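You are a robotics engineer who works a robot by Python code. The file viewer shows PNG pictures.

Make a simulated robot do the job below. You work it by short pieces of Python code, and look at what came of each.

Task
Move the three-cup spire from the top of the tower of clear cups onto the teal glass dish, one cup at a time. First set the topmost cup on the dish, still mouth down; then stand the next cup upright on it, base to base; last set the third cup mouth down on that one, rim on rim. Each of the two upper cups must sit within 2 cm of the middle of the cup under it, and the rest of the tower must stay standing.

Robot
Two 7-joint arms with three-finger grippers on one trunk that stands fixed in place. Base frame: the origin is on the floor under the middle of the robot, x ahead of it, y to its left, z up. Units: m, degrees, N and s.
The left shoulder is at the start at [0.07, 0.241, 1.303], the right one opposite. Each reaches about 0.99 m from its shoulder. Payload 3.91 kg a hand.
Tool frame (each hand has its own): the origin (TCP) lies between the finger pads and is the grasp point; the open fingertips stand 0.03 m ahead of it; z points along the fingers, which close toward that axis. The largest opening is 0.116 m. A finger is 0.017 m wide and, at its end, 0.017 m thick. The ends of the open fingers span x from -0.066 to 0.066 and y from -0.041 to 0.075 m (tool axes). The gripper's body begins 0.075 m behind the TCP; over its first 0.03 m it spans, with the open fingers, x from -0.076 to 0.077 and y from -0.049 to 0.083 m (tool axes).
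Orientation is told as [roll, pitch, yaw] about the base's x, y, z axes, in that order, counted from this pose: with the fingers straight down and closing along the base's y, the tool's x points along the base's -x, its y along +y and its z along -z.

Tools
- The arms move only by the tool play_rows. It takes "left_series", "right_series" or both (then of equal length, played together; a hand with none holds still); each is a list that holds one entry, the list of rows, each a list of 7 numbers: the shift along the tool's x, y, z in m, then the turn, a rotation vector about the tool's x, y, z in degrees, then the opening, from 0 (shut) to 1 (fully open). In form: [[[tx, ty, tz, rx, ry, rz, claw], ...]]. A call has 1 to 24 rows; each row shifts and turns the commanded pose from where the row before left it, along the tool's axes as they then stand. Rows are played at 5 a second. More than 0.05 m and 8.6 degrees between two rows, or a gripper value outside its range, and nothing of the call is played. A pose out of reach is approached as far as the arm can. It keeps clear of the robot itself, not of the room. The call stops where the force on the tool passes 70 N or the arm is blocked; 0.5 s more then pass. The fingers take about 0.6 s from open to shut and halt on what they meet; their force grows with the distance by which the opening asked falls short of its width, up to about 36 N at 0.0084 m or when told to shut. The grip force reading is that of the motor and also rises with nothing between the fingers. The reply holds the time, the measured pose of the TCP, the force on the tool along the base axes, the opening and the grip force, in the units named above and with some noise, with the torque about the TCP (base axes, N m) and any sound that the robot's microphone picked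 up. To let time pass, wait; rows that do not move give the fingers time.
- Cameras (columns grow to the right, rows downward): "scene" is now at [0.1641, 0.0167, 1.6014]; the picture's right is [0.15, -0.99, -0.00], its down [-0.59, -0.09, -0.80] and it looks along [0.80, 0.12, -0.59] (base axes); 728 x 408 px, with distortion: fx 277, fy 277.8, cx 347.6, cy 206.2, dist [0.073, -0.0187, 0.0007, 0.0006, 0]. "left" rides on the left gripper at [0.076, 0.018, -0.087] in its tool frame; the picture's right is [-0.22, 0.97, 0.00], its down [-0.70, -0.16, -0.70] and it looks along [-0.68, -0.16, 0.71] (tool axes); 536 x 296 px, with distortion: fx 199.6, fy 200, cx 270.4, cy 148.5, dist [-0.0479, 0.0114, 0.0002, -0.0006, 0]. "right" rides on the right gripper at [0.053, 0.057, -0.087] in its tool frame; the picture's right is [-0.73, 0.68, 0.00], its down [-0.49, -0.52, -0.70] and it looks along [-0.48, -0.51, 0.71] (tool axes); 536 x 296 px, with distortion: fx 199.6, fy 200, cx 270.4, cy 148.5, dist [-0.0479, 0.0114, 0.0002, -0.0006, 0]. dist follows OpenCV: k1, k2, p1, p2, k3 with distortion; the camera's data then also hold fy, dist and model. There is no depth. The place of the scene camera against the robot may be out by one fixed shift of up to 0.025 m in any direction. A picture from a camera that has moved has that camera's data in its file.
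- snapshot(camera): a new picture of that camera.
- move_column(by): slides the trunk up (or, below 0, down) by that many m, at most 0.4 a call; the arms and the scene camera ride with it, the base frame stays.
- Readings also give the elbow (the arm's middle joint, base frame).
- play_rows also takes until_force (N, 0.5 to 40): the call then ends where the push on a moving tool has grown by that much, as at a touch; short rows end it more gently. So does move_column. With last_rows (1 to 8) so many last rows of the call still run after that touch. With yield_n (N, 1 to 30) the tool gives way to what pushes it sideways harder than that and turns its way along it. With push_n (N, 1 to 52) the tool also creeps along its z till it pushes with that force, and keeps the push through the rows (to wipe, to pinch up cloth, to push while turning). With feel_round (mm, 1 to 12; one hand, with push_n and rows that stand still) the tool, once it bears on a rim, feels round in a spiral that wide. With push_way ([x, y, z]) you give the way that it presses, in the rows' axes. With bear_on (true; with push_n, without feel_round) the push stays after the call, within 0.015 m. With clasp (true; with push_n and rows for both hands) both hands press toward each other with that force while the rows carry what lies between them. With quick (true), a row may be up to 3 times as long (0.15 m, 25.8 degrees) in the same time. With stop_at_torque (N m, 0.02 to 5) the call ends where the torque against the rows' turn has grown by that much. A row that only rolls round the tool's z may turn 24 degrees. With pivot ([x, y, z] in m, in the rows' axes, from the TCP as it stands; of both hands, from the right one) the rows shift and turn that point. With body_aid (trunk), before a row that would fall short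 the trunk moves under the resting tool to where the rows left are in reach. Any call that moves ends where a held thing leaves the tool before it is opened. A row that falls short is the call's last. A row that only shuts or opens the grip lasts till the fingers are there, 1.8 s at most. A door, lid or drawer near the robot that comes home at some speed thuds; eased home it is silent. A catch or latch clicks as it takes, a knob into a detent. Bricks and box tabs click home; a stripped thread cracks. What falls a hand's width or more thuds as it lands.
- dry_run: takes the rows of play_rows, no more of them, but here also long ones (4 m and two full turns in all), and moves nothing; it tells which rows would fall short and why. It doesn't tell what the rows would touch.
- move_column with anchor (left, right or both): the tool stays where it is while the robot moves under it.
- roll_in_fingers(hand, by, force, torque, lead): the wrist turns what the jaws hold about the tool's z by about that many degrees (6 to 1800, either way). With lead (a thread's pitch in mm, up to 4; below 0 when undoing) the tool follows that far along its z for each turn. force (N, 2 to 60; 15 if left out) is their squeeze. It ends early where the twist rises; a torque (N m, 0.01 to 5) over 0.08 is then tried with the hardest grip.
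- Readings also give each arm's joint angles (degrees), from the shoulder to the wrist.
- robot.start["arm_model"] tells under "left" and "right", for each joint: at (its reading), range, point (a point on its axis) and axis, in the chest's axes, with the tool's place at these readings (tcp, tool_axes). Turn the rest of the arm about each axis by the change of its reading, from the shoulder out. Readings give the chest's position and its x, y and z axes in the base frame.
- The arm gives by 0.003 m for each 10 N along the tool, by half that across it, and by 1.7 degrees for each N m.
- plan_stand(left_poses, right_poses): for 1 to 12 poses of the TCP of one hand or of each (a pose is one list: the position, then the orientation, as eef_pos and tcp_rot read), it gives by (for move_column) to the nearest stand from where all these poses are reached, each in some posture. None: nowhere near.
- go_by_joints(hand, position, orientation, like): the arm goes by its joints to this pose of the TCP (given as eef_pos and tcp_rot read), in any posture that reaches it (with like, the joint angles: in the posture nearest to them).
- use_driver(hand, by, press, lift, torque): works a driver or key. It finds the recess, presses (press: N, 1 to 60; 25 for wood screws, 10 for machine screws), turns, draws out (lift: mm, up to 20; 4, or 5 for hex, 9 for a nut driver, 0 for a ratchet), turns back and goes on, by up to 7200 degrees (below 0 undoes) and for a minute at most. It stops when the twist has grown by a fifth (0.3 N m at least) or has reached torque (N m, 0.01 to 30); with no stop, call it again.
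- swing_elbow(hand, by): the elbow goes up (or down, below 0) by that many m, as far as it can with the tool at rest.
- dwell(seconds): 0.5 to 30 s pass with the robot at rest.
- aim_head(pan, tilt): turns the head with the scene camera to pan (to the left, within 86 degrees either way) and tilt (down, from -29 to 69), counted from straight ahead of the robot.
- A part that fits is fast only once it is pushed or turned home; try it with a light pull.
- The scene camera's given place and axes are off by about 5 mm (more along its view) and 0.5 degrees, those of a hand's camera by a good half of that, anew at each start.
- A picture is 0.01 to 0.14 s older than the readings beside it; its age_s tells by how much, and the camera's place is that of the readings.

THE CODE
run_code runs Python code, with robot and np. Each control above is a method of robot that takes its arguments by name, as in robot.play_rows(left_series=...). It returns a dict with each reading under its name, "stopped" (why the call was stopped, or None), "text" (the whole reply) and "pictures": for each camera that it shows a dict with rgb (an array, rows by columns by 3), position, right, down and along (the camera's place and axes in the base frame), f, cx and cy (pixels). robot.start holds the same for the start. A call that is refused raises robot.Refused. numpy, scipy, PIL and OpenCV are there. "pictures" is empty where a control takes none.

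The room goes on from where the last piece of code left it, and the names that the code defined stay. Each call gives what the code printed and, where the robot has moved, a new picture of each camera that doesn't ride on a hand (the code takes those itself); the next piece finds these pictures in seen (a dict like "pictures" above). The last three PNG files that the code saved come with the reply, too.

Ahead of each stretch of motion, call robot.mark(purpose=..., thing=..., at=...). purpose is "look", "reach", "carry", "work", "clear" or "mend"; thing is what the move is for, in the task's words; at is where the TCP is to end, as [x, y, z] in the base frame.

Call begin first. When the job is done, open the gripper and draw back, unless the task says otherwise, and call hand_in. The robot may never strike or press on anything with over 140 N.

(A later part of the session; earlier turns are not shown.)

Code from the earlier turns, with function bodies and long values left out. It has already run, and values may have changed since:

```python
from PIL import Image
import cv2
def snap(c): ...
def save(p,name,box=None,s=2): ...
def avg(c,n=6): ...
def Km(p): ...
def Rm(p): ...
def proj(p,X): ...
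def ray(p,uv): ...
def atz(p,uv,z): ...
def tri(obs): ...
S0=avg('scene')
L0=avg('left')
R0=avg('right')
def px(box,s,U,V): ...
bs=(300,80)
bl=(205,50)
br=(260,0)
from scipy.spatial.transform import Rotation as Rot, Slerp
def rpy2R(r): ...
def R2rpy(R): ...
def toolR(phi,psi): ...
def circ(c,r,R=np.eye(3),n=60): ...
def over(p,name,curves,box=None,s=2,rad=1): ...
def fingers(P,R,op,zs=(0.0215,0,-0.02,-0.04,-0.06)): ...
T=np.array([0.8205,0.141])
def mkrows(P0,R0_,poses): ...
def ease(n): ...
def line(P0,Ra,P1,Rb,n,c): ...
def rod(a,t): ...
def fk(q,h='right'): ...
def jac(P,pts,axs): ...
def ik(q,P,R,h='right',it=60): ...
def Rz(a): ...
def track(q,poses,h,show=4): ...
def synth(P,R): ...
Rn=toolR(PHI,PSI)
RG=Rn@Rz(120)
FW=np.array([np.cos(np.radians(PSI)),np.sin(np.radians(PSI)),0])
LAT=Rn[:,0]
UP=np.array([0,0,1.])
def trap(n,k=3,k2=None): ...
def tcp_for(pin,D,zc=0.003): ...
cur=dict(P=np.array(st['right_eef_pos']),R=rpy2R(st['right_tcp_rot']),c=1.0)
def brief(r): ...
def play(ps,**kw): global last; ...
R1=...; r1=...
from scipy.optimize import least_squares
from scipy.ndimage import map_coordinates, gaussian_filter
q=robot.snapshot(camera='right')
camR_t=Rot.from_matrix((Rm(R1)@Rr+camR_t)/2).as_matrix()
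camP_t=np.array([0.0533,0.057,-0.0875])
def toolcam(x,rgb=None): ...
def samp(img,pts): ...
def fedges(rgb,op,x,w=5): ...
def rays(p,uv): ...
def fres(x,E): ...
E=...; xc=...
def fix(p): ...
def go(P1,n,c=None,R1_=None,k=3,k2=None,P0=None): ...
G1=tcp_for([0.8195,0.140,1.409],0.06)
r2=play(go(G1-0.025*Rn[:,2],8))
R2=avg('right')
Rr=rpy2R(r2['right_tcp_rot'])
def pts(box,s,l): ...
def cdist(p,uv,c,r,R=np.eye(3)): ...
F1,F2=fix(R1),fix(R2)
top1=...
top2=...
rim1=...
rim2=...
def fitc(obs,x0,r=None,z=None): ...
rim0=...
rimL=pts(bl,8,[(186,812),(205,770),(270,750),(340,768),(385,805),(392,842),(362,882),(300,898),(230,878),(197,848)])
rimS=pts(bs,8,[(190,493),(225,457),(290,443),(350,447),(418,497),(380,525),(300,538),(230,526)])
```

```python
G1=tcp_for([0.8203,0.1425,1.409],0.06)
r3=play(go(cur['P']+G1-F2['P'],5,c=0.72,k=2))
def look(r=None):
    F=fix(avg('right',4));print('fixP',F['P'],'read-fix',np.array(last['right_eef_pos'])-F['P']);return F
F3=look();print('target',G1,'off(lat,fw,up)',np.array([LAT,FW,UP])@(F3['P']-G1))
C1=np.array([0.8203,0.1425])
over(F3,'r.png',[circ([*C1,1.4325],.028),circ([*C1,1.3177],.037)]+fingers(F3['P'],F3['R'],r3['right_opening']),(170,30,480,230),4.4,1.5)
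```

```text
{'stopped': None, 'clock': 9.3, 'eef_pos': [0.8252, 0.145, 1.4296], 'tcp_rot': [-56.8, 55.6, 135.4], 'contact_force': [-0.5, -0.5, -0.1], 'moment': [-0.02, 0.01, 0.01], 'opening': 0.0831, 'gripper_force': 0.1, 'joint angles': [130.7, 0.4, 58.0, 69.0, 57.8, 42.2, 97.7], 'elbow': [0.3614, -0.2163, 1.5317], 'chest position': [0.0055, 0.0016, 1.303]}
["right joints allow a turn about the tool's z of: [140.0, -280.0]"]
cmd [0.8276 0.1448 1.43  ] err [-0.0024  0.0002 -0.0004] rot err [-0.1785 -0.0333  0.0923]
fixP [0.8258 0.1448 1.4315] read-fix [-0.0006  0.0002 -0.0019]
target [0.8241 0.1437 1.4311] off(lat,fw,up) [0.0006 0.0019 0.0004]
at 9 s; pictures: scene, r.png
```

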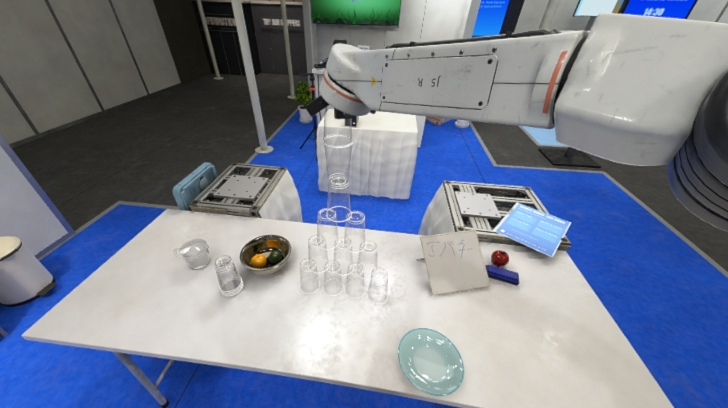

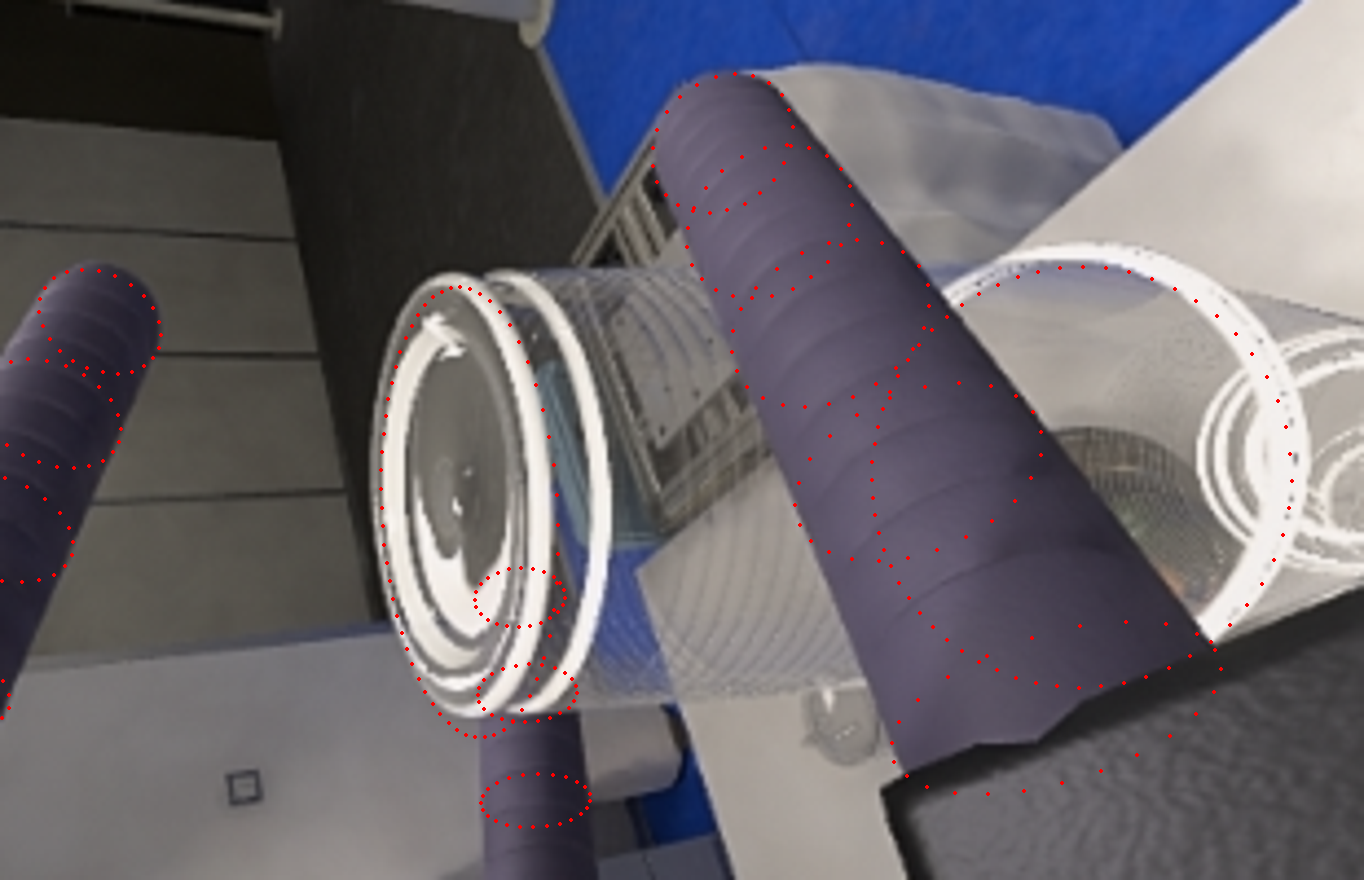

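```python
F3b=look();print(np.abs(F3b['rgb'].astype(int)-F3['rgb']).mean())
over(F3b,'r.png',[circ([*C1,1.4325],.028),circ([*C1,1.3177],.037)],(245,70,485,210),5.6,1.5)
```

```text
fixP [0.8258 0.1448 1.4315] read-fix [-0.0006  0.0002 -0.0019]
2.345548440231276
at 9 s; pictures: r.png
```

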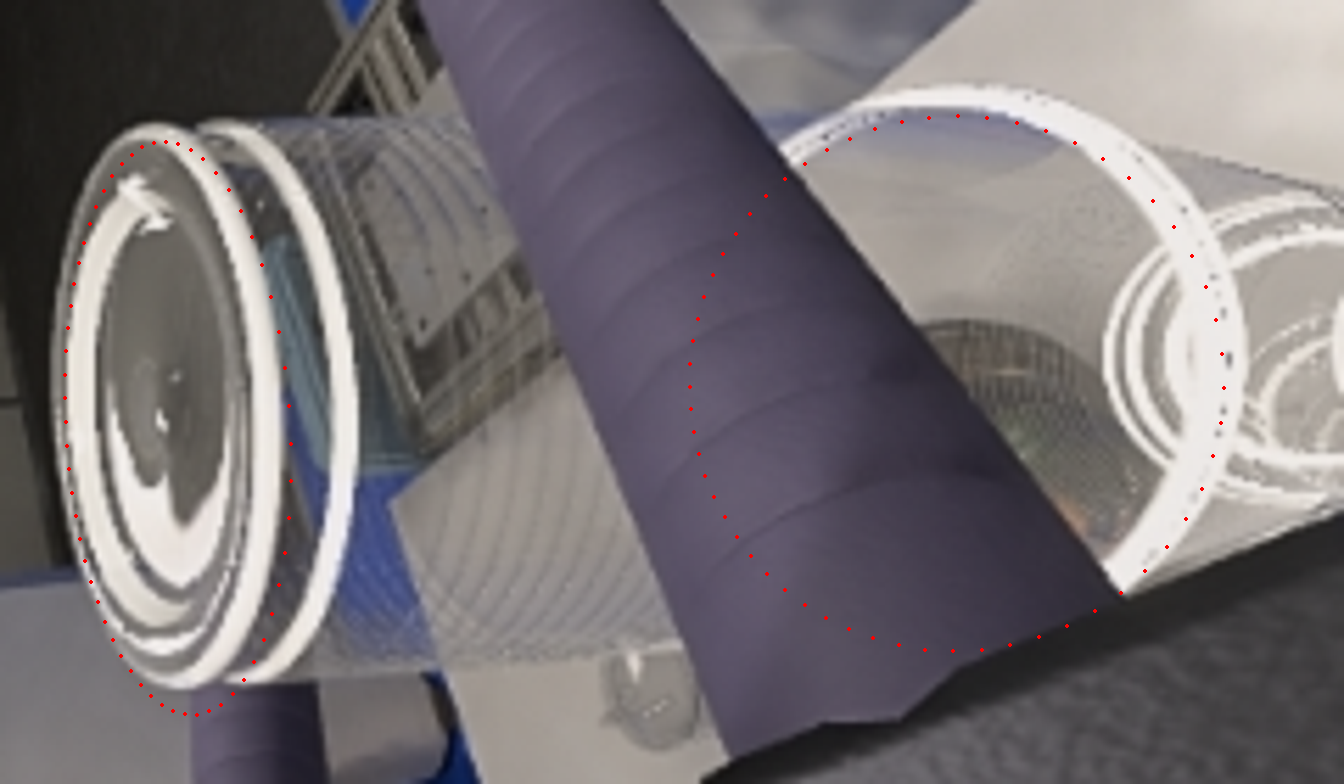

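```python
top3=pts((245,70),5.6,[(155,124),(105,155),(68,240),(52,370),(65,520),(110,635),(180,689),(238,650),(273,550),(285,420),(268,280),(222,170)])
rim3=pts((245,70),5.6,[(800,153),(870,110),(950,96),(1040,108),(1120,153),(1190,235),(1228,345),(1212,455),(1170,535),(1125,582)])
B=np.array([LAT,FW,UP])
for rr in (.0275,.028,.0285):
    c,e=fitc([(F3b,top3)],[.82,.14,1.43,.0275],rr);print(c,e,B@(c[:3]-F3b['P']))
for rr in (.0365,.037,.0375):
    c,e=fitc([(F3b,rim3)],[.82,.14,1.31,.0275],rr);print(c,e,B@(c[:3]-F3b['P']))
print(fitc([(F1,top1),(F2,top2),(F3b,top3)],[.82,.14,1.43,.0275]))
print(fitc([(F1,rim1),(F2,rim2),(F3b,rim3)],[.82,.14,1.314,.037]))
print([snap('right')['age_s'] for i in range(4)])
```

```text
[0.8212 0.1397 1.4341 0.0275] 0.71 [-0.0035 -0.0058  0.0027]
[0.8221 0.1414 1.4334 0.028 ] 0.71 [-0.0022 -0.0045  0.0019]
[0.8229 0.143  1.4326 0.0285] 0.71 [-0.0009 -0.0032  0.0012]
[0.8203 0.1388 1.3236 0.0365] 0.36 [-0.0042 -0.007  -0.1078]
[0.8209 0.14   1.3216 0.037 ] 0.36 [-0.0032 -0.0061 -0.1099]
[0.8215 0.1412 1.3195 0.0375] 0.36 [-0.0022 -0.0051 -0.112 ]
(array([0.8255, 0.1485, 1.4298, 0.0299]), 0.89)
(array([0.8227, 0.1435, 1.3145, 0.0381]), 0.6)
[0.036, 0.036, 0.036, 0.036]
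at 9 s; pictures: none, as the robot has not moved
```

```python
E3=np.array(fedges(F3b['rgb'],.0833,xc,3));print('finger res',np.median(np.abs(fres(xc,E3))))
EE=np.vstack([E,E3])
s=least_squares(lambda x:np.r_[fres(x,EE),x[:3]/3,x[3:6]/.3,x[6:]/[.5,1,1]],xc,loss='soft_l1');print(s.x)
def gray(p): return cv2.cvtColor(p['rgb'],cv2.COLOR_RGB2GRAY)
def fmask(F,op):
    m=np.full(F['rgb'].shape[:2],255,np.uint8)
    for c in fingers(F['P'],F['R'],op,np.arange(-0.062,0.03,0.002)): cv2.fillPoly(m,[proj(F,c).astype(np.int32)],0)
    m[262:]=0;m[215:,:110]=0;m[130:,440:]=0
    if op<0.1: m[160:,360:]=0;m[215:,:200]=0
    cv2.fillConvexPoly(m,cv2.convexHull(proj(F,np.vstack([circ([*C1,1.434],.03),circ([*C1,1.317],.04),circ([*C1,1.2],.03)])).astype(np.int32)),0)
    return cv2.erode(m,np.ones((13,13),np.uint8))
V=[F1,F2,F3b];Ms=[fmask(F1,.116),fmask(F2,.116),fmask(F3b,.083)]
p2=cv2.goodFeaturesToTrack(gray(F2),300,0.005,5,mask=Ms[1])
M={}
for j in (0,2):
    q,ok,_=cv2.calcOpticalFlowPyrLK(gray(F2),gray(V[j]),p2,None,winSize=(11,11),maxLevel=2)
    b,ok2,_=cv2.calcOpticalFlowPyrLK(gray(V[j]),gray(F2),q,None,winSize=(11,11),maxLevel=2)
    g=(ok[:,0]>0)&(np.linalg.norm(b-p2,axis=2)[:,0]<.2)&(Ms[j][np.clip(q[:,0,1].astype(int),0,295),np.clip(q[:,0,0].astype(int),0,535)]>0);M[j]=(q[:,0],g)
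g=M[0][1]&M[2][1];print(g.sum())
for a,b,c in zip(M[0][0][g],p2[g,0],M[2][0][g]):
    X,e=tri([(F1,a),(F3b,c)]);print(b,X.round(2),e,(proj(F2,X)[0]-b).round(1))
for a,b in ((0,1),(0,2),(1,2)):
    tp=[top1,top2,top3];print(a,b,fitc([(V[a],tp[a]),(V[b],tp[b])],[.82,.14,1.43,.0275]))
```

```text
finger res 0.2176760843892369
[-0.4229  0.0919  0.717  -0.0576  0.0043  0.2149 -0.0875 -0.0229 -0.0776]
41
[125.  20.] [4.96 2.8  2.52] [array([-0.2, -0.6]), array([0.2, 0.6])] [-0.1 -0.3]
[52. 87.] [3.59 3.17 3.5 ] [array([-0.4, -0.4]), array([0.4, 0.5])] [-0.3 -0.2]
[53. 92.] [3.56 3.24 3.52] [array([-0.4, -0.5]), array([0.5, 0.5])] [-0.3 -0.5]
[216. 252.] [0.75 2.54 1.3 ] [array([-0.1, -0. ]), array([0.1, 0. ])] [ 0.3 -0.4]
[178.   3.] [4.84 2.26 1.57] [array([-0.1, -0.3]), array([0.1, 0.3])] [-0.3 -0.3]
[196.   6.] [4.2  1.91 1.29] [array([-0.1, -0.1]), array([0.1, 0.1])] [-0.2 -0.4]
[ 17. 142.] [2.57 3.09 3.63] [array([-0.6, -0.4]), array([0.6, 0.4])] [-0.1 -0.2]
[185.  19.] [4.31 2.2  1.46] [array([-0.1, -0.1]), array([0.1, 0.1])] [-0.1 -0.7]
[184.   8.] [3.97 1.84 1.47] [array([0. , 0.1]), array([-0. , -0.1])] [-0.3 -0.5]
[200.  21.] [3.77 1.88 1.26] [array([-0.2, -0.3]), array([0.2, 0.3])] [-0.1 -0.6]
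[260. 235.] [0.82 2.55 0.78] [array([-0.3, -0. ]), array([0.3, 0. ])] [-0.  -0.4]
[ 19. 150.] [2.47 3.13 3.61] [array([-0.6, -0.4]), array([0.6, 0.4])] [-0.1 -0.6]
[194.  20.] [3.88 1.94 1.34] [array([-0.1, -0.2]), array([0.1, 0.2])] [-0.2 -0.7]
[194.  26.] [3.99 2.11 1.34] [array([-0.2, -0.7]), array([0.2, 0.7])] [-0.1 -0.1]
[201.  10.] [3.66 1.66 1.26] [array([-0.1, -0.3]), array([0.1, 0.3])] [-0.2 -0.2]
[264. 244.] [0.71 2.48 0.77] [array([-0.4, -0. ]), array([0.4, 0. ])] [-0.1 -0.6]
[ 14. 146.] [2.55 3.16 3.69] [array([-0.5, -0.3]), array([0.5, 0.3])] [ 0.  -0.4]
[185.  25.] [4.52 2.45 1.47] [array([-0.2, -0.6]), array([0.2, 0.6])] [-0.1 -0.2]
[232.  34.] [3.9  2.1  0.74] [array([-0.3, -0.7]), array([0.3, 0.7])] [-0.1 -0.1]
[200.  28.] [3.77 1.99 1.26] [array([-0.2, -0.8]), array([0.2, 0.8])] [-0.1 -0.1]
[185.  31.] [4.28 2.42 1.47] [array([-0.2, -0.7]), array([0.2, 0.7])] [-0.1 -0.1]
[272. 250.] [0.64 2.23 0.77] [array([-0.3, -0. ]), array([0.3, 0. ])] [-0.1 -0.3]
[270. 239.] [0.75 2.3  0.75] [array([-0.4, -0. ]), array([0.5, 0. ])] [-0.2 -0.4]
[236.  83.] [ 0.47 -0.34  1.61] [array([-5.8,  1.6]), array([ 4.8, -1.2])] [ 9.3 31.6]
[331. 216.] [0.82 2.06 0.05] [array([-0.3,  0. ]), array([ 0.3, -0. ])] [0.3 0. ]
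[223. 203.] [1.26 2.51 1.17] [array([-0.6, -0.2]), array([0.7, 0.2])] [-0.4 -0.5]
[232.  62.] [3.44 2.29 0.78] [array([-0.5, -0.8]), array([0.5, 0.8])] [-0.2  0.2]
[142.  13.] [4.58 2.37 2.14] [array([-0., -0.]), array([0., 0.])] [-0.4 -0.9]
[270. 231.] [0.84 2.49 0.67] [array([-0.9, -0.2]), array([1. , 0.2])] [-0.5 -0.6]
[231.  26.] [3.5  1.71 0.87] [array([-0.2, -0.3]), array([0.2, 0.3])] [-0.1 -0.6]
[144.  23.] [4.97 2.81 2.21] [array([-0.2, -0.5]), array([0.2, 0.5])] [-0.  -0.2]
[232.  15.] [3.26 1.43 0.93] [array([-0.1, -0.1]), array([0.1, 0.1])] [ 0.1 -0.3]
[164.  57.] [5.57 4.09 2.01] [array([-0.2, -0.3]), array([0.2, 0.3])] [ 0.1 -0.1]
[260. 240.] [0.76 2.51 0.8 ] [array([-0.5, -0. ]), array([0.5, 0. ])] [-0.4 -0.2]
[137.  12.] [4.75 2.47 2.25] [array([-0., -0.]), array([0., 0.])] [-0.3 -0.9]
[193.   2.] [5.47 2.53 1.28] [array([-0.1, -0.2]), array([0.1, 0.2])] [ 0.1 -0.3]
[329. 204.] [ 0.98  2.2  -0.08] [array([-0.4,  0. ]), array([ 0.4, -0. ])] [ 0. -1.]
[201.   3.] [3.84 1.67 1.25] [array([-0.1, -0.5]), array([0.1, 0.5])] [-0.3 -0.2]
[323. 204.] [ 1.01  2.4  -0.13] [array([-0.3,  0. ]), array([ 0.3, -0. ])] [-0.  -0.8]
[232.   5.] [3.59 1.49 0.87] [array([-0. , -0.7]), array([0. , 0.7])] [ 0.1 -0. ]
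[315. 218.] [0.84 2.09 0.24] [array([-0.2,  0. ]), array([ 0.2, -0. ])] [ 0.  -0.2]
0 1 (array([0.8208, 0.1431, 1.4322, 0.0281]), 0.49)
0 2 (array([0.8249, 0.1467, 1.4305, 0.0293]), 0.78)
1 2 (array([0.8294, 0.1552, 1.4268, 0.0319]), 0.76)
at 9 s; pictures: none, as the robot has not moved
```

```python
P=cur['P']-0.0016*LAT
r4=play([(P,RG,0.72),(P,RG,0.69),(P,RG,0.662),(P,RG,0.633),(P,RG,0.605),(P,RG,0.605)])
F4=look();L4=avg('left',3)
over(F4,'r.png',[],(245,70,485,210),5.6,1.5);save(L4,'l.png',(205,50,295,200),6)
```

```text
{'stopped': None, 'clock': 10.7, 'eef_pos': [0.8263, 0.1441, 1.4299], 'tcp_rot': [-56.6, 55.2, 135.4], 'contact_force': [-0.8, -0.6, -0.4], 'mean force': [0.24, 0.27, 0.02], 'moment': [0.04, -0.02, 0.04], 'opening': 0.0707, 'gripper_force': 0.0, 'joint angles': [130.6, 0.6, 58.2, 68.9, 58.3, 42.2, 97.3], 'elbow': [0.3622, -0.2173, 1.5305], 'chest position': [0.0054, 0.0014, 1.303]}
["right joints allow a turn about the tool's z of: [140.0, -280.0]"]
cmd [0.828  0.1432 1.43  ] err [-0.0017  0.0009 -0.0001] rot err [ 0.0218  0.3313 -0.0718]
fixP [0.8243 0.1446 1.4303] read-fix [ 0.002  -0.0005 -0.0004]
at 11 s; pictures: scene, r.png, l.png
```

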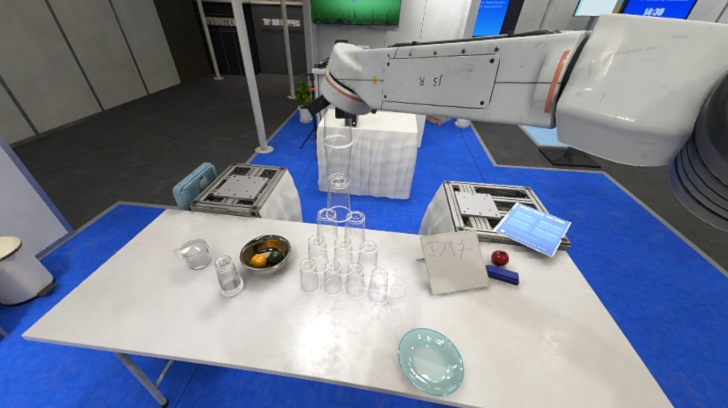

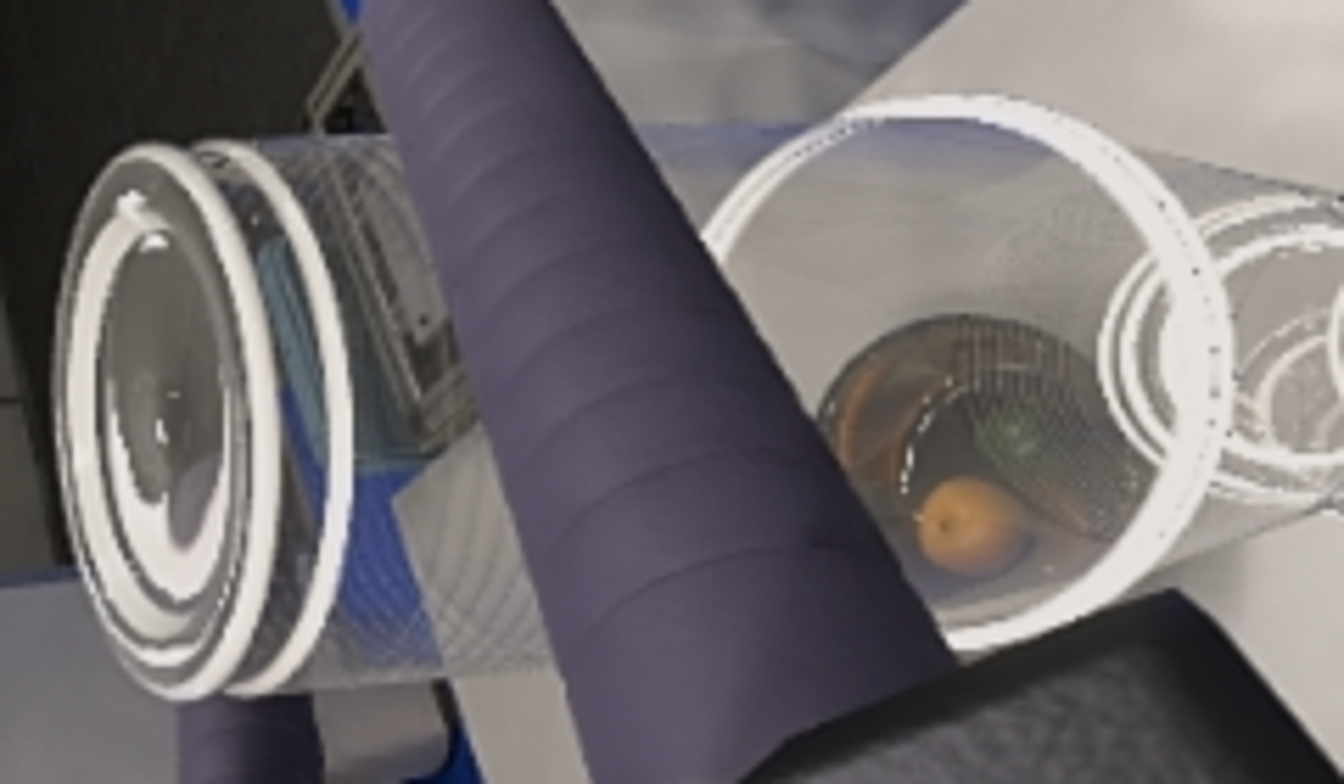

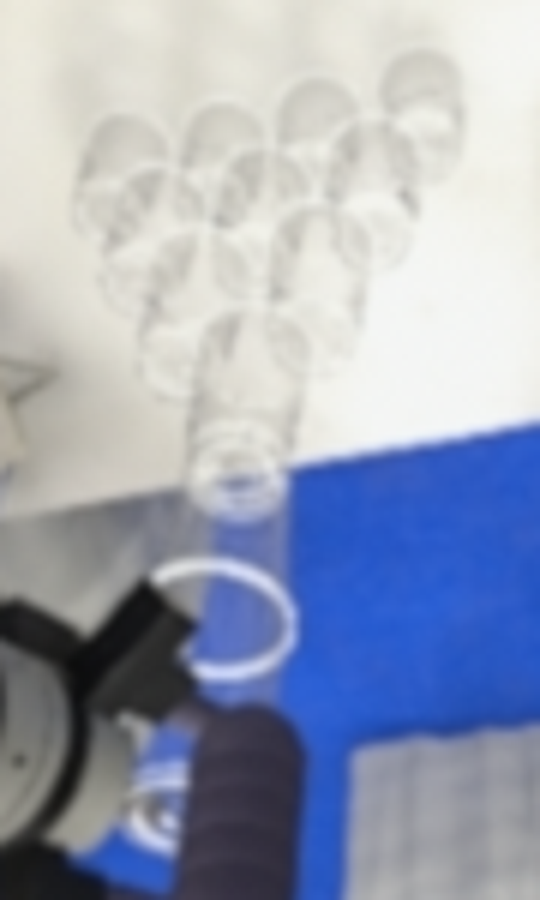

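```python
top4=pts((245,70),5.6,[(153,142),(103,175),(68,255),(54,380),(67,530),(112,645),(180,700),(236,660),(268,560),(279,430),(263,290),(218,186)])
for rr in (.027,.0275,.028,.0285):
    c,e=fitc([(F4,top4)],[.82,.14,1.43,.0275],rr);print(c,e,B@(c[:3]-F4['P']))
    out=[]
    for uv in pts((245,70),5.6,[(300,136),(385,133),(640,123),(800,119),(320,690),(520,668)]):
        d=ray(F4,uv);o=F4['position'];t=((c[:2]-o[:2])@d[:2])/(d[:2]@d[:2]);X=o+t*d;out.append((round(1e3*(c[2]-X[2])),round(1e3*np.linalg.norm(X[:2]-c[:2]),1)))
    print('   ',[(a,float(b)) for a,b in out])
a=gray(L0)[135:200,215:265].astype(np.float32);b=gray(L4)[135:200,215:265].astype(np.float32)
im=np.dstack([a,b,b]).astype(np.uint8);Image.fromarray(im).resize((700,910),Image.BICUBIC).save('d.png')
im=np.dstack([gray(F3b),gray(F4),gray(F4)])[60:210,245:536];Image.fromarray(im).resize((1455,750),Image.BICUBIC).save('d2.png')
```

```text
[0.8187 0.1402 1.4331 0.027 ] 0.58 [-0.0026 -0.0066  0.0028]
    [(15, 27.7), (25, 28.4), (58, 31.0), (82, 32.7), (14, 28.0), (37, 29.3)]
[0.8196 0.1418 1.4324 0.0275] 0.58 [-0.0012 -0.0053  0.0021]
    [(16, 28.2), (25, 28.9), (59, 31.5), (84, 33.3), (14, 28.5), (38, 29.9)]
[0.8204 0.1435 1.4316 0.028 ] 0.58 [ 0.0001 -0.004   0.0013]
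    [(16, 28.7), (26, 29.4), (60, 32.1), (85, 33.9), (14, 29.0), (39, 30.4)]
[0.8212 0.1452 1.4308 0.0285] 0.58 [ 0.0015 -0.0027  0.0006]
    [(16, 29.3), (26, 30.0), (61, 32.7), (87, 34.5), (14, 29.5), (39, 31.0)]
at 11 s; pictures: d.png, d2.png
```

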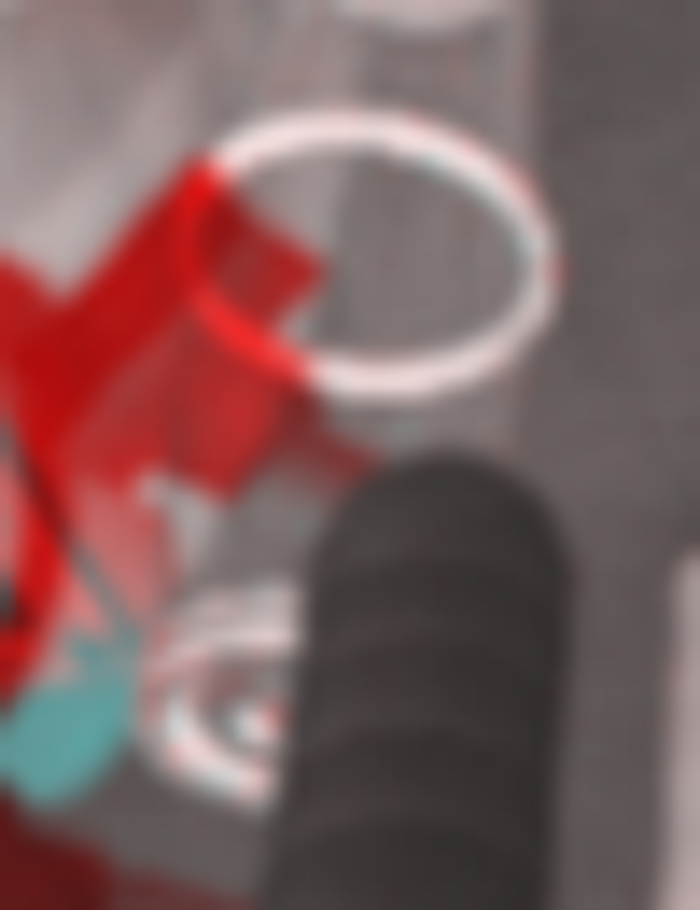

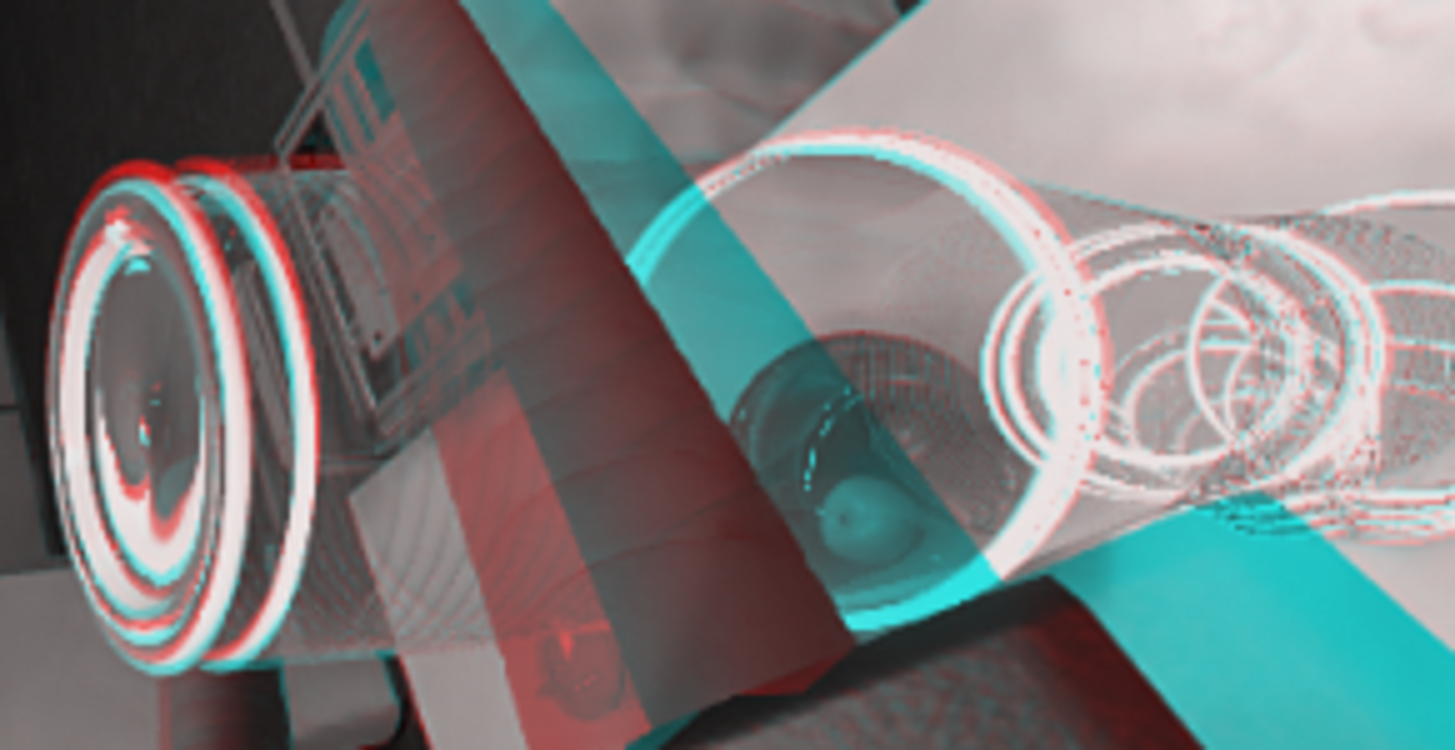

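```python
P=cur['P']
r5=play([(P,RG,0.577),(P,RG,0.577)])
F5=look()
def diff(A,Bb,name,box=(245,60,536,210),s=5):
    im=Image.fromarray(np.dstack([gray(A),gray(Bb),gray(Bb)])).crop(box);im.resize((im.width*s,im.height*s),Image.BICUBIC).save(name)
diff(F4,F5,'d2.png')
```

```text
{'stopped': None, 'clock': 11.7, 'eef_pos': [0.8258, 0.1446, 1.4294], 'tcp_rot': [-56.8, 55.4, 135.2], 'contact_force': [-0.4, -1.0, 0.2], 'mean force': [0.1, 0.0, -0.1], 'moment': [0.0, 0.0, -0.01], 'opening': 0.067, 'gripper_force': 4.4, 'joint angles': [130.6, 0.6, 58.1, 69.1, 57.7, 42.2, 97.9], 'elbow': [0.3622, -0.2173, 1.5305], 'chest position': [0.0052, 0.0015, 1.303]}
["right joints allow a turn about the tool's z of: [140.0, -280.0]"]
cmd [0.828  0.1432 1.43  ] err [-0.0022  0.0014 -0.0006] rot err [-0.0377  0.109  -0.1075]
fixP [0.8243 0.1436 1.4302] read-fix [ 0.0015  0.001  -0.0008]
at 12 s; pictures: scene, d2.png
```

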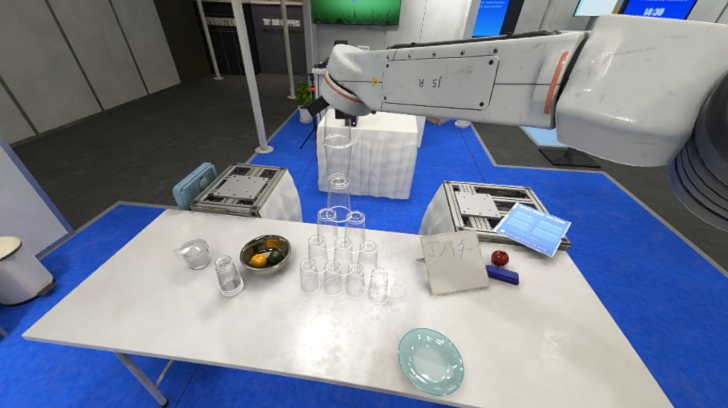

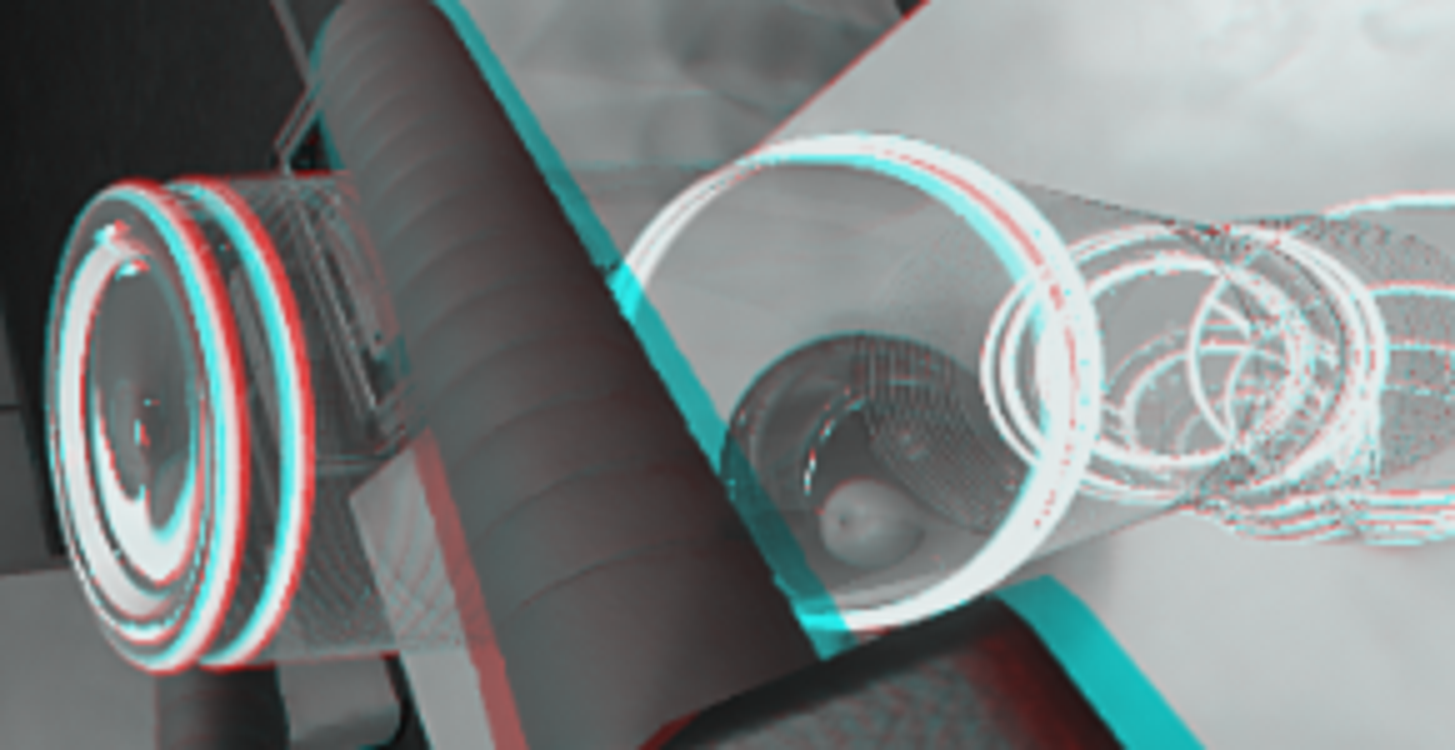

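```python
robot.mark(purpose='carry',thing='topmost cup to the teal glass dish',at=[0.61,-0.16,0.855])
P=cur['P'];cur['c']=0.55
r6=play([(P,RG,0.55)]+go(P+0.035*UP,6))
F6=look();over(F6,'r.png',[],(245,70,485,210),5.6,1.5);diff(F5,F6,'d2.png')
```

```text
{'stopped': None, 'clock': 13.5, 'eef_pos': [0.8248, 0.1436, 1.466], 'tcp_rot': [-56.6, 55.4, 135.5], 'contact_force': [0.3, -0.7, -0.5], 'moment': [0.0, -0.03, 0.01], 'opening': 0.0652, 'gripper_force': 5.8, 'joint angles': [132.5, 0.2, 59.1, 65.7, 64.9, 42.6, 90.3], 'elbow': [0.354, -0.2158, 1.5419], 'chest position': [0.0058, 0.0009, 1.302]}
["right joints allow a turn about the tool's z of: [140.0, -260.0]"]
cmd [0.828  0.1432 1.465 ] err [-0.0032  0.0004  0.001 ] rot err [-0.1187  0.1887  0.0278]
fixP [0.8244 0.1434 1.4662] read-fix [ 0.0004  0.0002 -0.0002]
at 14 s; pictures: scene, r.png, d2.png
```

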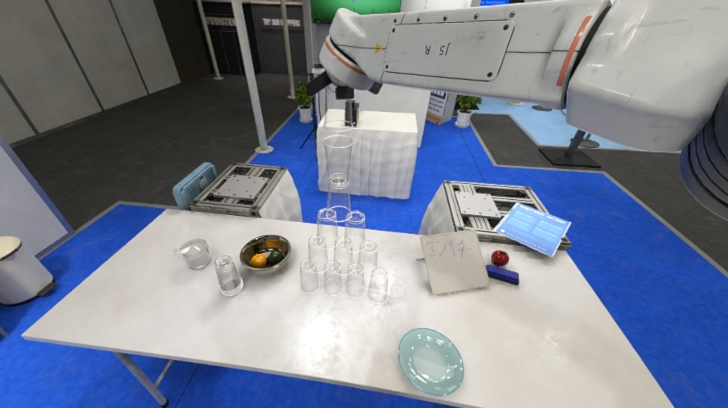

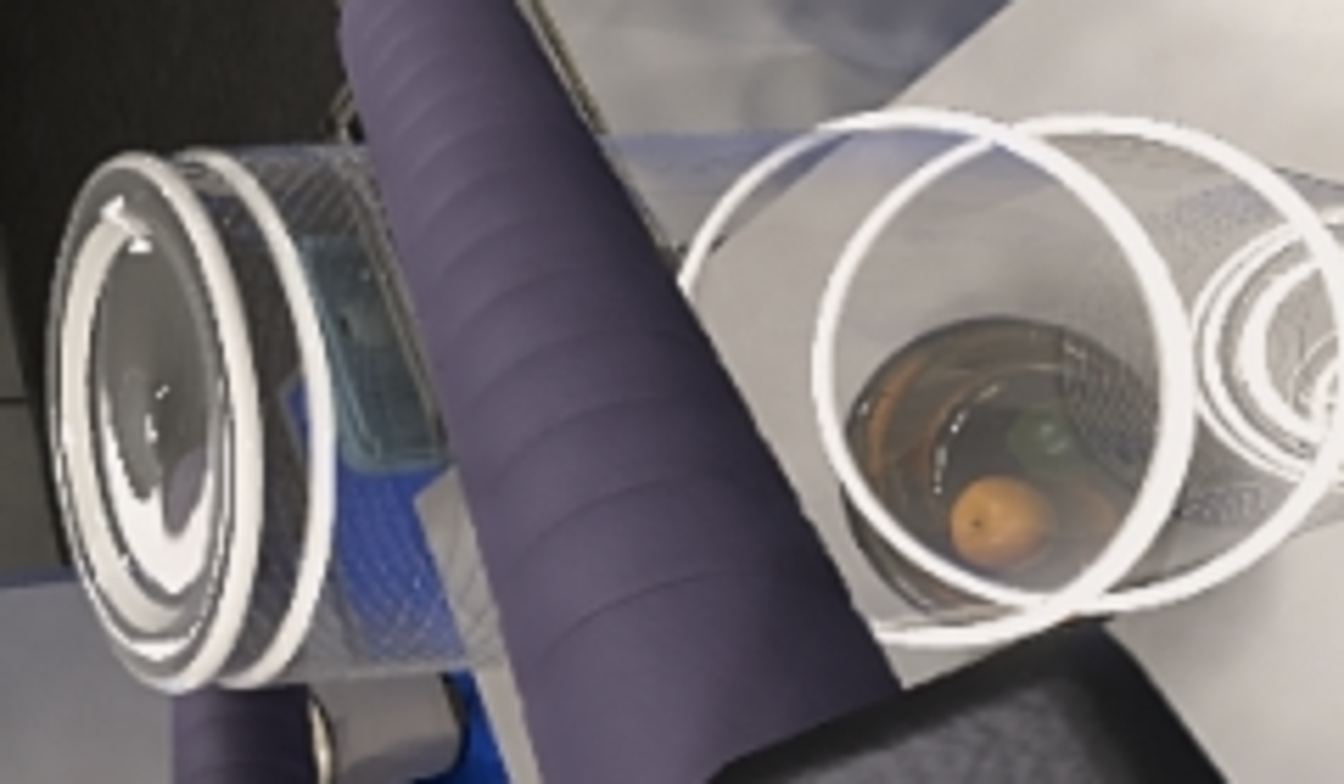

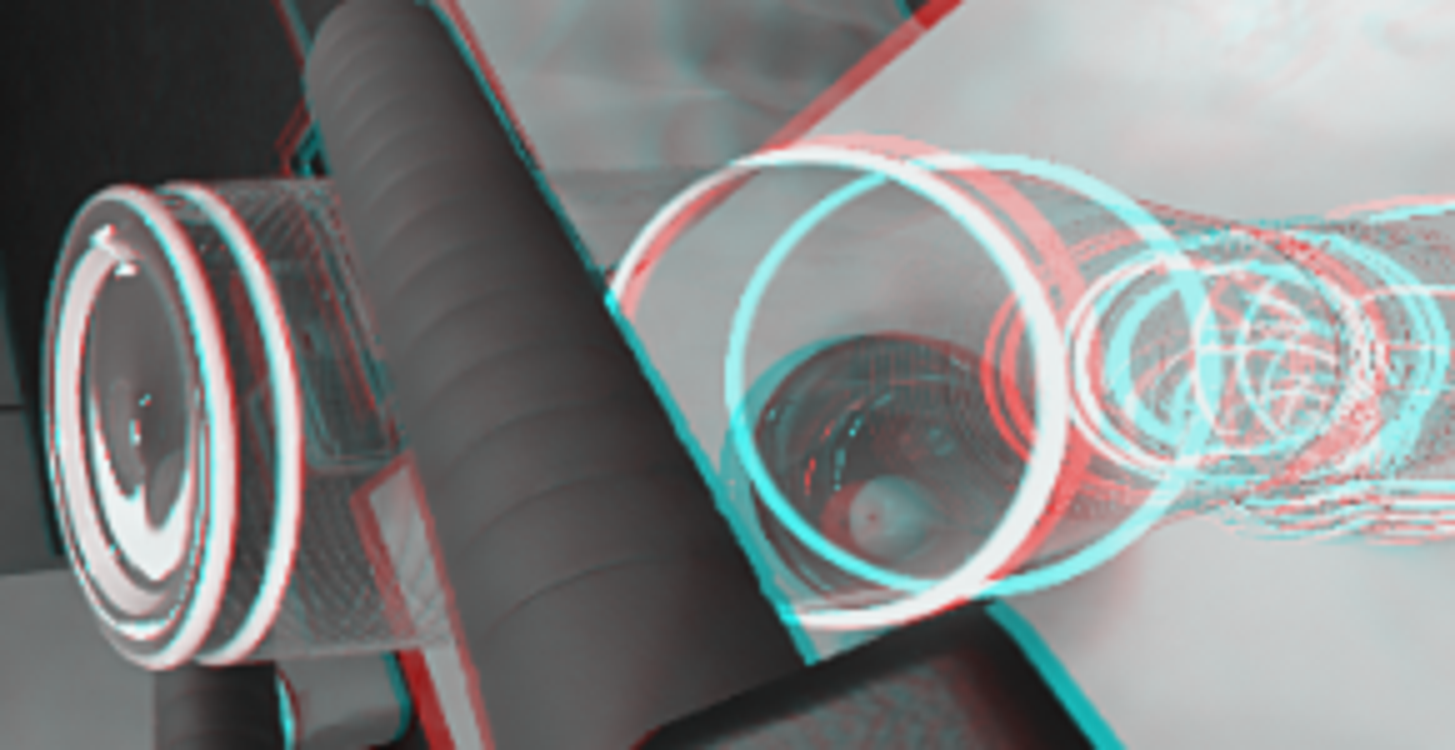

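```python
def ridge(p,c,r,R=np.eye(3),w=4,thr=205,n=90,maxw=7):
    q=proj(p,circ(c,r,R,n));t=np.roll(q,-1,0)-np.roll(q,1,0);t/=np.linalg.norm(t,axis=1)[:,None];nn=np.c_[t[:,1],-t[:,0]]
    ts=np.arange(-w-3,w+3.01,.1);out=[]
    for a,b in zip(q,nn):
        if not(2<a[0]<p['rgb'].shape[1]-3 and 2<a[1]<p['rgb'].shape[0]-3):continue
        v=samp(p['rgb'],a+ts[:,None]*b).min(1);k=v.argmax()
        if v[k]<thr or k in(0,len(v)-1):continue
        lo,hi=v[:k].min(),v[k:].min()
        if v[k]-max(lo,hi)<18:continue
        i=k;j=k
        while v[i]>(v[k]+lo)/2:i-=1
        while v[j]>(v[k]+hi)/2:j+=1
        if ts[j]-ts[i]<maxw: out.append(a+b*(ts[i]+ts[j])/2)
    return np.array(out)
bb=(245,70)
top6=pts(bb,5.6,[(133,151),(88,185),(58,260),(46,380),(60,520),(105,640),(175,694),(225,655),(254,560),(263,440),(244,300),(198,195)])
rim6=pts(bb,5.6,[(690,275),(740,195),(820,135),(910,118),(1000,137),(1090,200),(1155,295),(1178,400),(1155,505),(1100,580),(1010,627),(920,636)])
low6=pts(bb,5.6,[(823,370),(845,270),(910,185),(1100,124),(1210,150),(1295,222),(1300,490),(1230,565),(1110,603),(980,582),(885,520),(838,445)])
c,e=fitc([(F6,rim6)],[.82,.14,1.35,.037],.037);rim6=ridge(F6,c[:3],.037,w=2)
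c,e=fitc([(F6,low6)],[.82,.14,1.35,.037],.037);low6=ridge(F6,c[:3],.037,w=2)
for rr in (.036,.0365,.037,.0375): print('cup2 rim',fitc([(F6,low6)],[.82,.14,1.31,.037],rr))
def tilt(a,b): return Rot.from_rotvec(a*LAT+b*FW,degrees=True).as_matrix()
def fitcup(F,up,lo,ru,rl,h,x0,free=False):
    def f(x):
        R=tilt(x[3],x[4]);hh,rr=(x[5],x[6]) if free else (h,rl)
        return np.r_[cdist(F,up,x[:3]+R[:,2]*hh,ru,R),cdist(F,lo,x[:3],rr,R)]
    s=least_squares(f,[*x0,0,0]+([h,rl] if free else []),loss='soft_l1',f_scale=.5,x_scale=[1e-3]*3+[1,1]+([1e-3]*2 if free else []))
    x=s.x;return x,round(float(np.median(np.abs(s.fun))),2),B@(x[:3]-F['P']),B@(x[:3]+tilt(x[3],x[4])[:,2]*(x[5] if free else h)-F['P'])
for ru in (.0275,.028): print(fitcup(F6,top6,rim6,ru,.037,.1135,[.82,.14,1.355],True))
print(fitcup(F6,top6,rim6,.0277,.0368,.1135,[.82,.14,1.355]))
dS=pts((380,310),8,[(330,143),(230,168),(165,245),(141,340),(165,450),(230,555),(320,640),(420,682),(510,686),(600,645),(655,570),(671,480),(645,380),(580,265),(500,197),(410,155)])
dR=pts((250,0),10,[(225,10),(212,100),(228,200),(275,292),(345,345),(430,363),(520,340),(600,275),(650,185),(667,90),(660,10)])
iS=pts((380,310),8,[(360,295),(295,318),(264,385),(280,460),(440,565),(505,535),(520,420),(480,350),(420,307)])
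iR=pts((250,0),10,[(375,5),(335,60),(326,120),(345,185),(425,234),(500,205),(540,140),(545,75),(515,10)])
print('dish rim',fitc([(S0,dS),(fix(R0),dR)],[.6,-.16,.75,.09]));print('dish in',fitc([(S0,iS),(fix(R0),iR)],[.6,-.16,.75,.05]))
for z in (.735,.745):print(fitc([(S0,iS)],[.6,-.16,.75,.05],z=z),fitc([(fix(R0),iR)],[.6,-.16,.75,.05],z=z))
```

```text
cup2 rim (array([0.8194, 0.1396, 1.3214, 0.036 ]), 0.3)
cup2 rim (array([0.82  , 0.1409, 1.3188, 0.0365]), 0.3)
cup2 rim (array([0.8207, 0.1422, 1.3161, 0.037 ]), 0.3)
cup2 rim (array([0.8213, 0.1434, 1.3135, 0.0375]), 0.3)
(array([ 0.8214,  0.1465,  1.351 , -0.5567,  1.02  ,  0.1171,  0.0379]), 0.49, array([ 0.0038, -0.002 , -0.1152]), array([ 0.0017, -0.0031,  0.0019]))
(array([ 0.8223,  0.1482,  1.3482, -0.5568,  1.02  ,  0.1193,  0.0386]), 0.49, array([ 0.0053, -0.0006, -0.1181]), array([ 0.0032, -0.0017,  0.0012]))
(array([ 0.8201,  0.1436,  1.3554, -0.1956,  0.3356]), 0.45, array([ 0.0015, -0.0041, -0.1108]), array([ 0.0008, -0.0045,  0.0027]))
dish rim (array([ 0.6155, -0.1651,  0.7218,  0.0956]), 0.56)
dish in (array([ 0.6181, -0.1681,  0.6911,  0.0486]), 0.8)
(array([ 0.5958, -0.1605,  0.735 ,  0.0465]), 0.11) (array([ 0.6111, -0.1597,  0.735 ,  0.046 ]), 0.04)
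(array([ 0.5908, -0.1585,  0.745 ,  0.0459]), 0.11) (array([ 0.6093, -0.1591,  0.745 ,  0.0455]), 0.04)
at 14 s; pictures: none, as the robot has not moved
```

```python
def bez(ctrl,n,c=None,k=4,k2=None):
    ctrl=np.array([cur['P']]+[np.array(a,float) for a in ctrl]);t=np.linspace(0,1,400)[:,None]
    from math import comb
    m=len(ctrl)-1;X=sum(comb(m,i)*t**i*(1-t)**(m-i)*ctrl[i] for i in range(m+1))
    L=np.r_[0,np.cumsum(np.linalg.norm(np.diff(X,axis=0),axis=1))];c0=cur['c'];c=c0 if c is None else c
    ss=trap(n,k,k2);print('len',L[-1].round(3),'max step',(np.diff(ss).max()*L[-1]).round(4))
    return [(np.array([np.interp(s*L[-1],L,X[:,j]) for j in range(3)]),cur['R'],float(np.clip(c0+(c-c0)*s,0,1))) for s in ss]
A=np.array([0.616,-0.159,0.925])
ps=bez([cur['P']+[-0.15,-0.17,0.01],[A[0],A[1],1.32],A],24,k=5)
d=robot.dry_run(right_series=[mkrows(cur['P'],cur['R'],ps[:-1]+[(A-0.09*UP,RG,.55)])]);print(d['text'])
if 'every row' in d['text']:
    r7=play(ps);F7=look();save(F7,'r.png',s=2.5);diff(F6,F7,'d2.png')
```

```text
len 0.748 max step 0.0394
every row is in reach
{'stopped': None, 'clock': 19.2, 'eef_pos': [0.6113, -0.1584, 0.9241], 'tcp_rot': [-56.8, 55.4, 135.3], 'contact_force': [0.4, -0.2, 0.0], 'moment': [-0.02, -0.01, 0.01], 'opening': 0.0652, 'gripper_force': 5.7, 'joint angles': [91.0, 43.5, 37.6, 116.6, -51.3, 72.9, 141.7], 'elbow': [0.3538, -0.4822, 1.28], 'chest position': [0.0045, 0.0001, 1.3026]}
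["right joints allow a turn about the tool's z of: [100.0, -210.0]"]
cmd [ 0.616 -0.159  0.925] err [-0.0047  0.0006 -0.0009] rot err [-0.0378  0.109  -0.0075]
fixP [ 0.6121 -0.1588  0.925 ] read-fix [-0.0008  0.0004 -0.0009]
at 19 s; pictures: scene, r.png, d2.png
```

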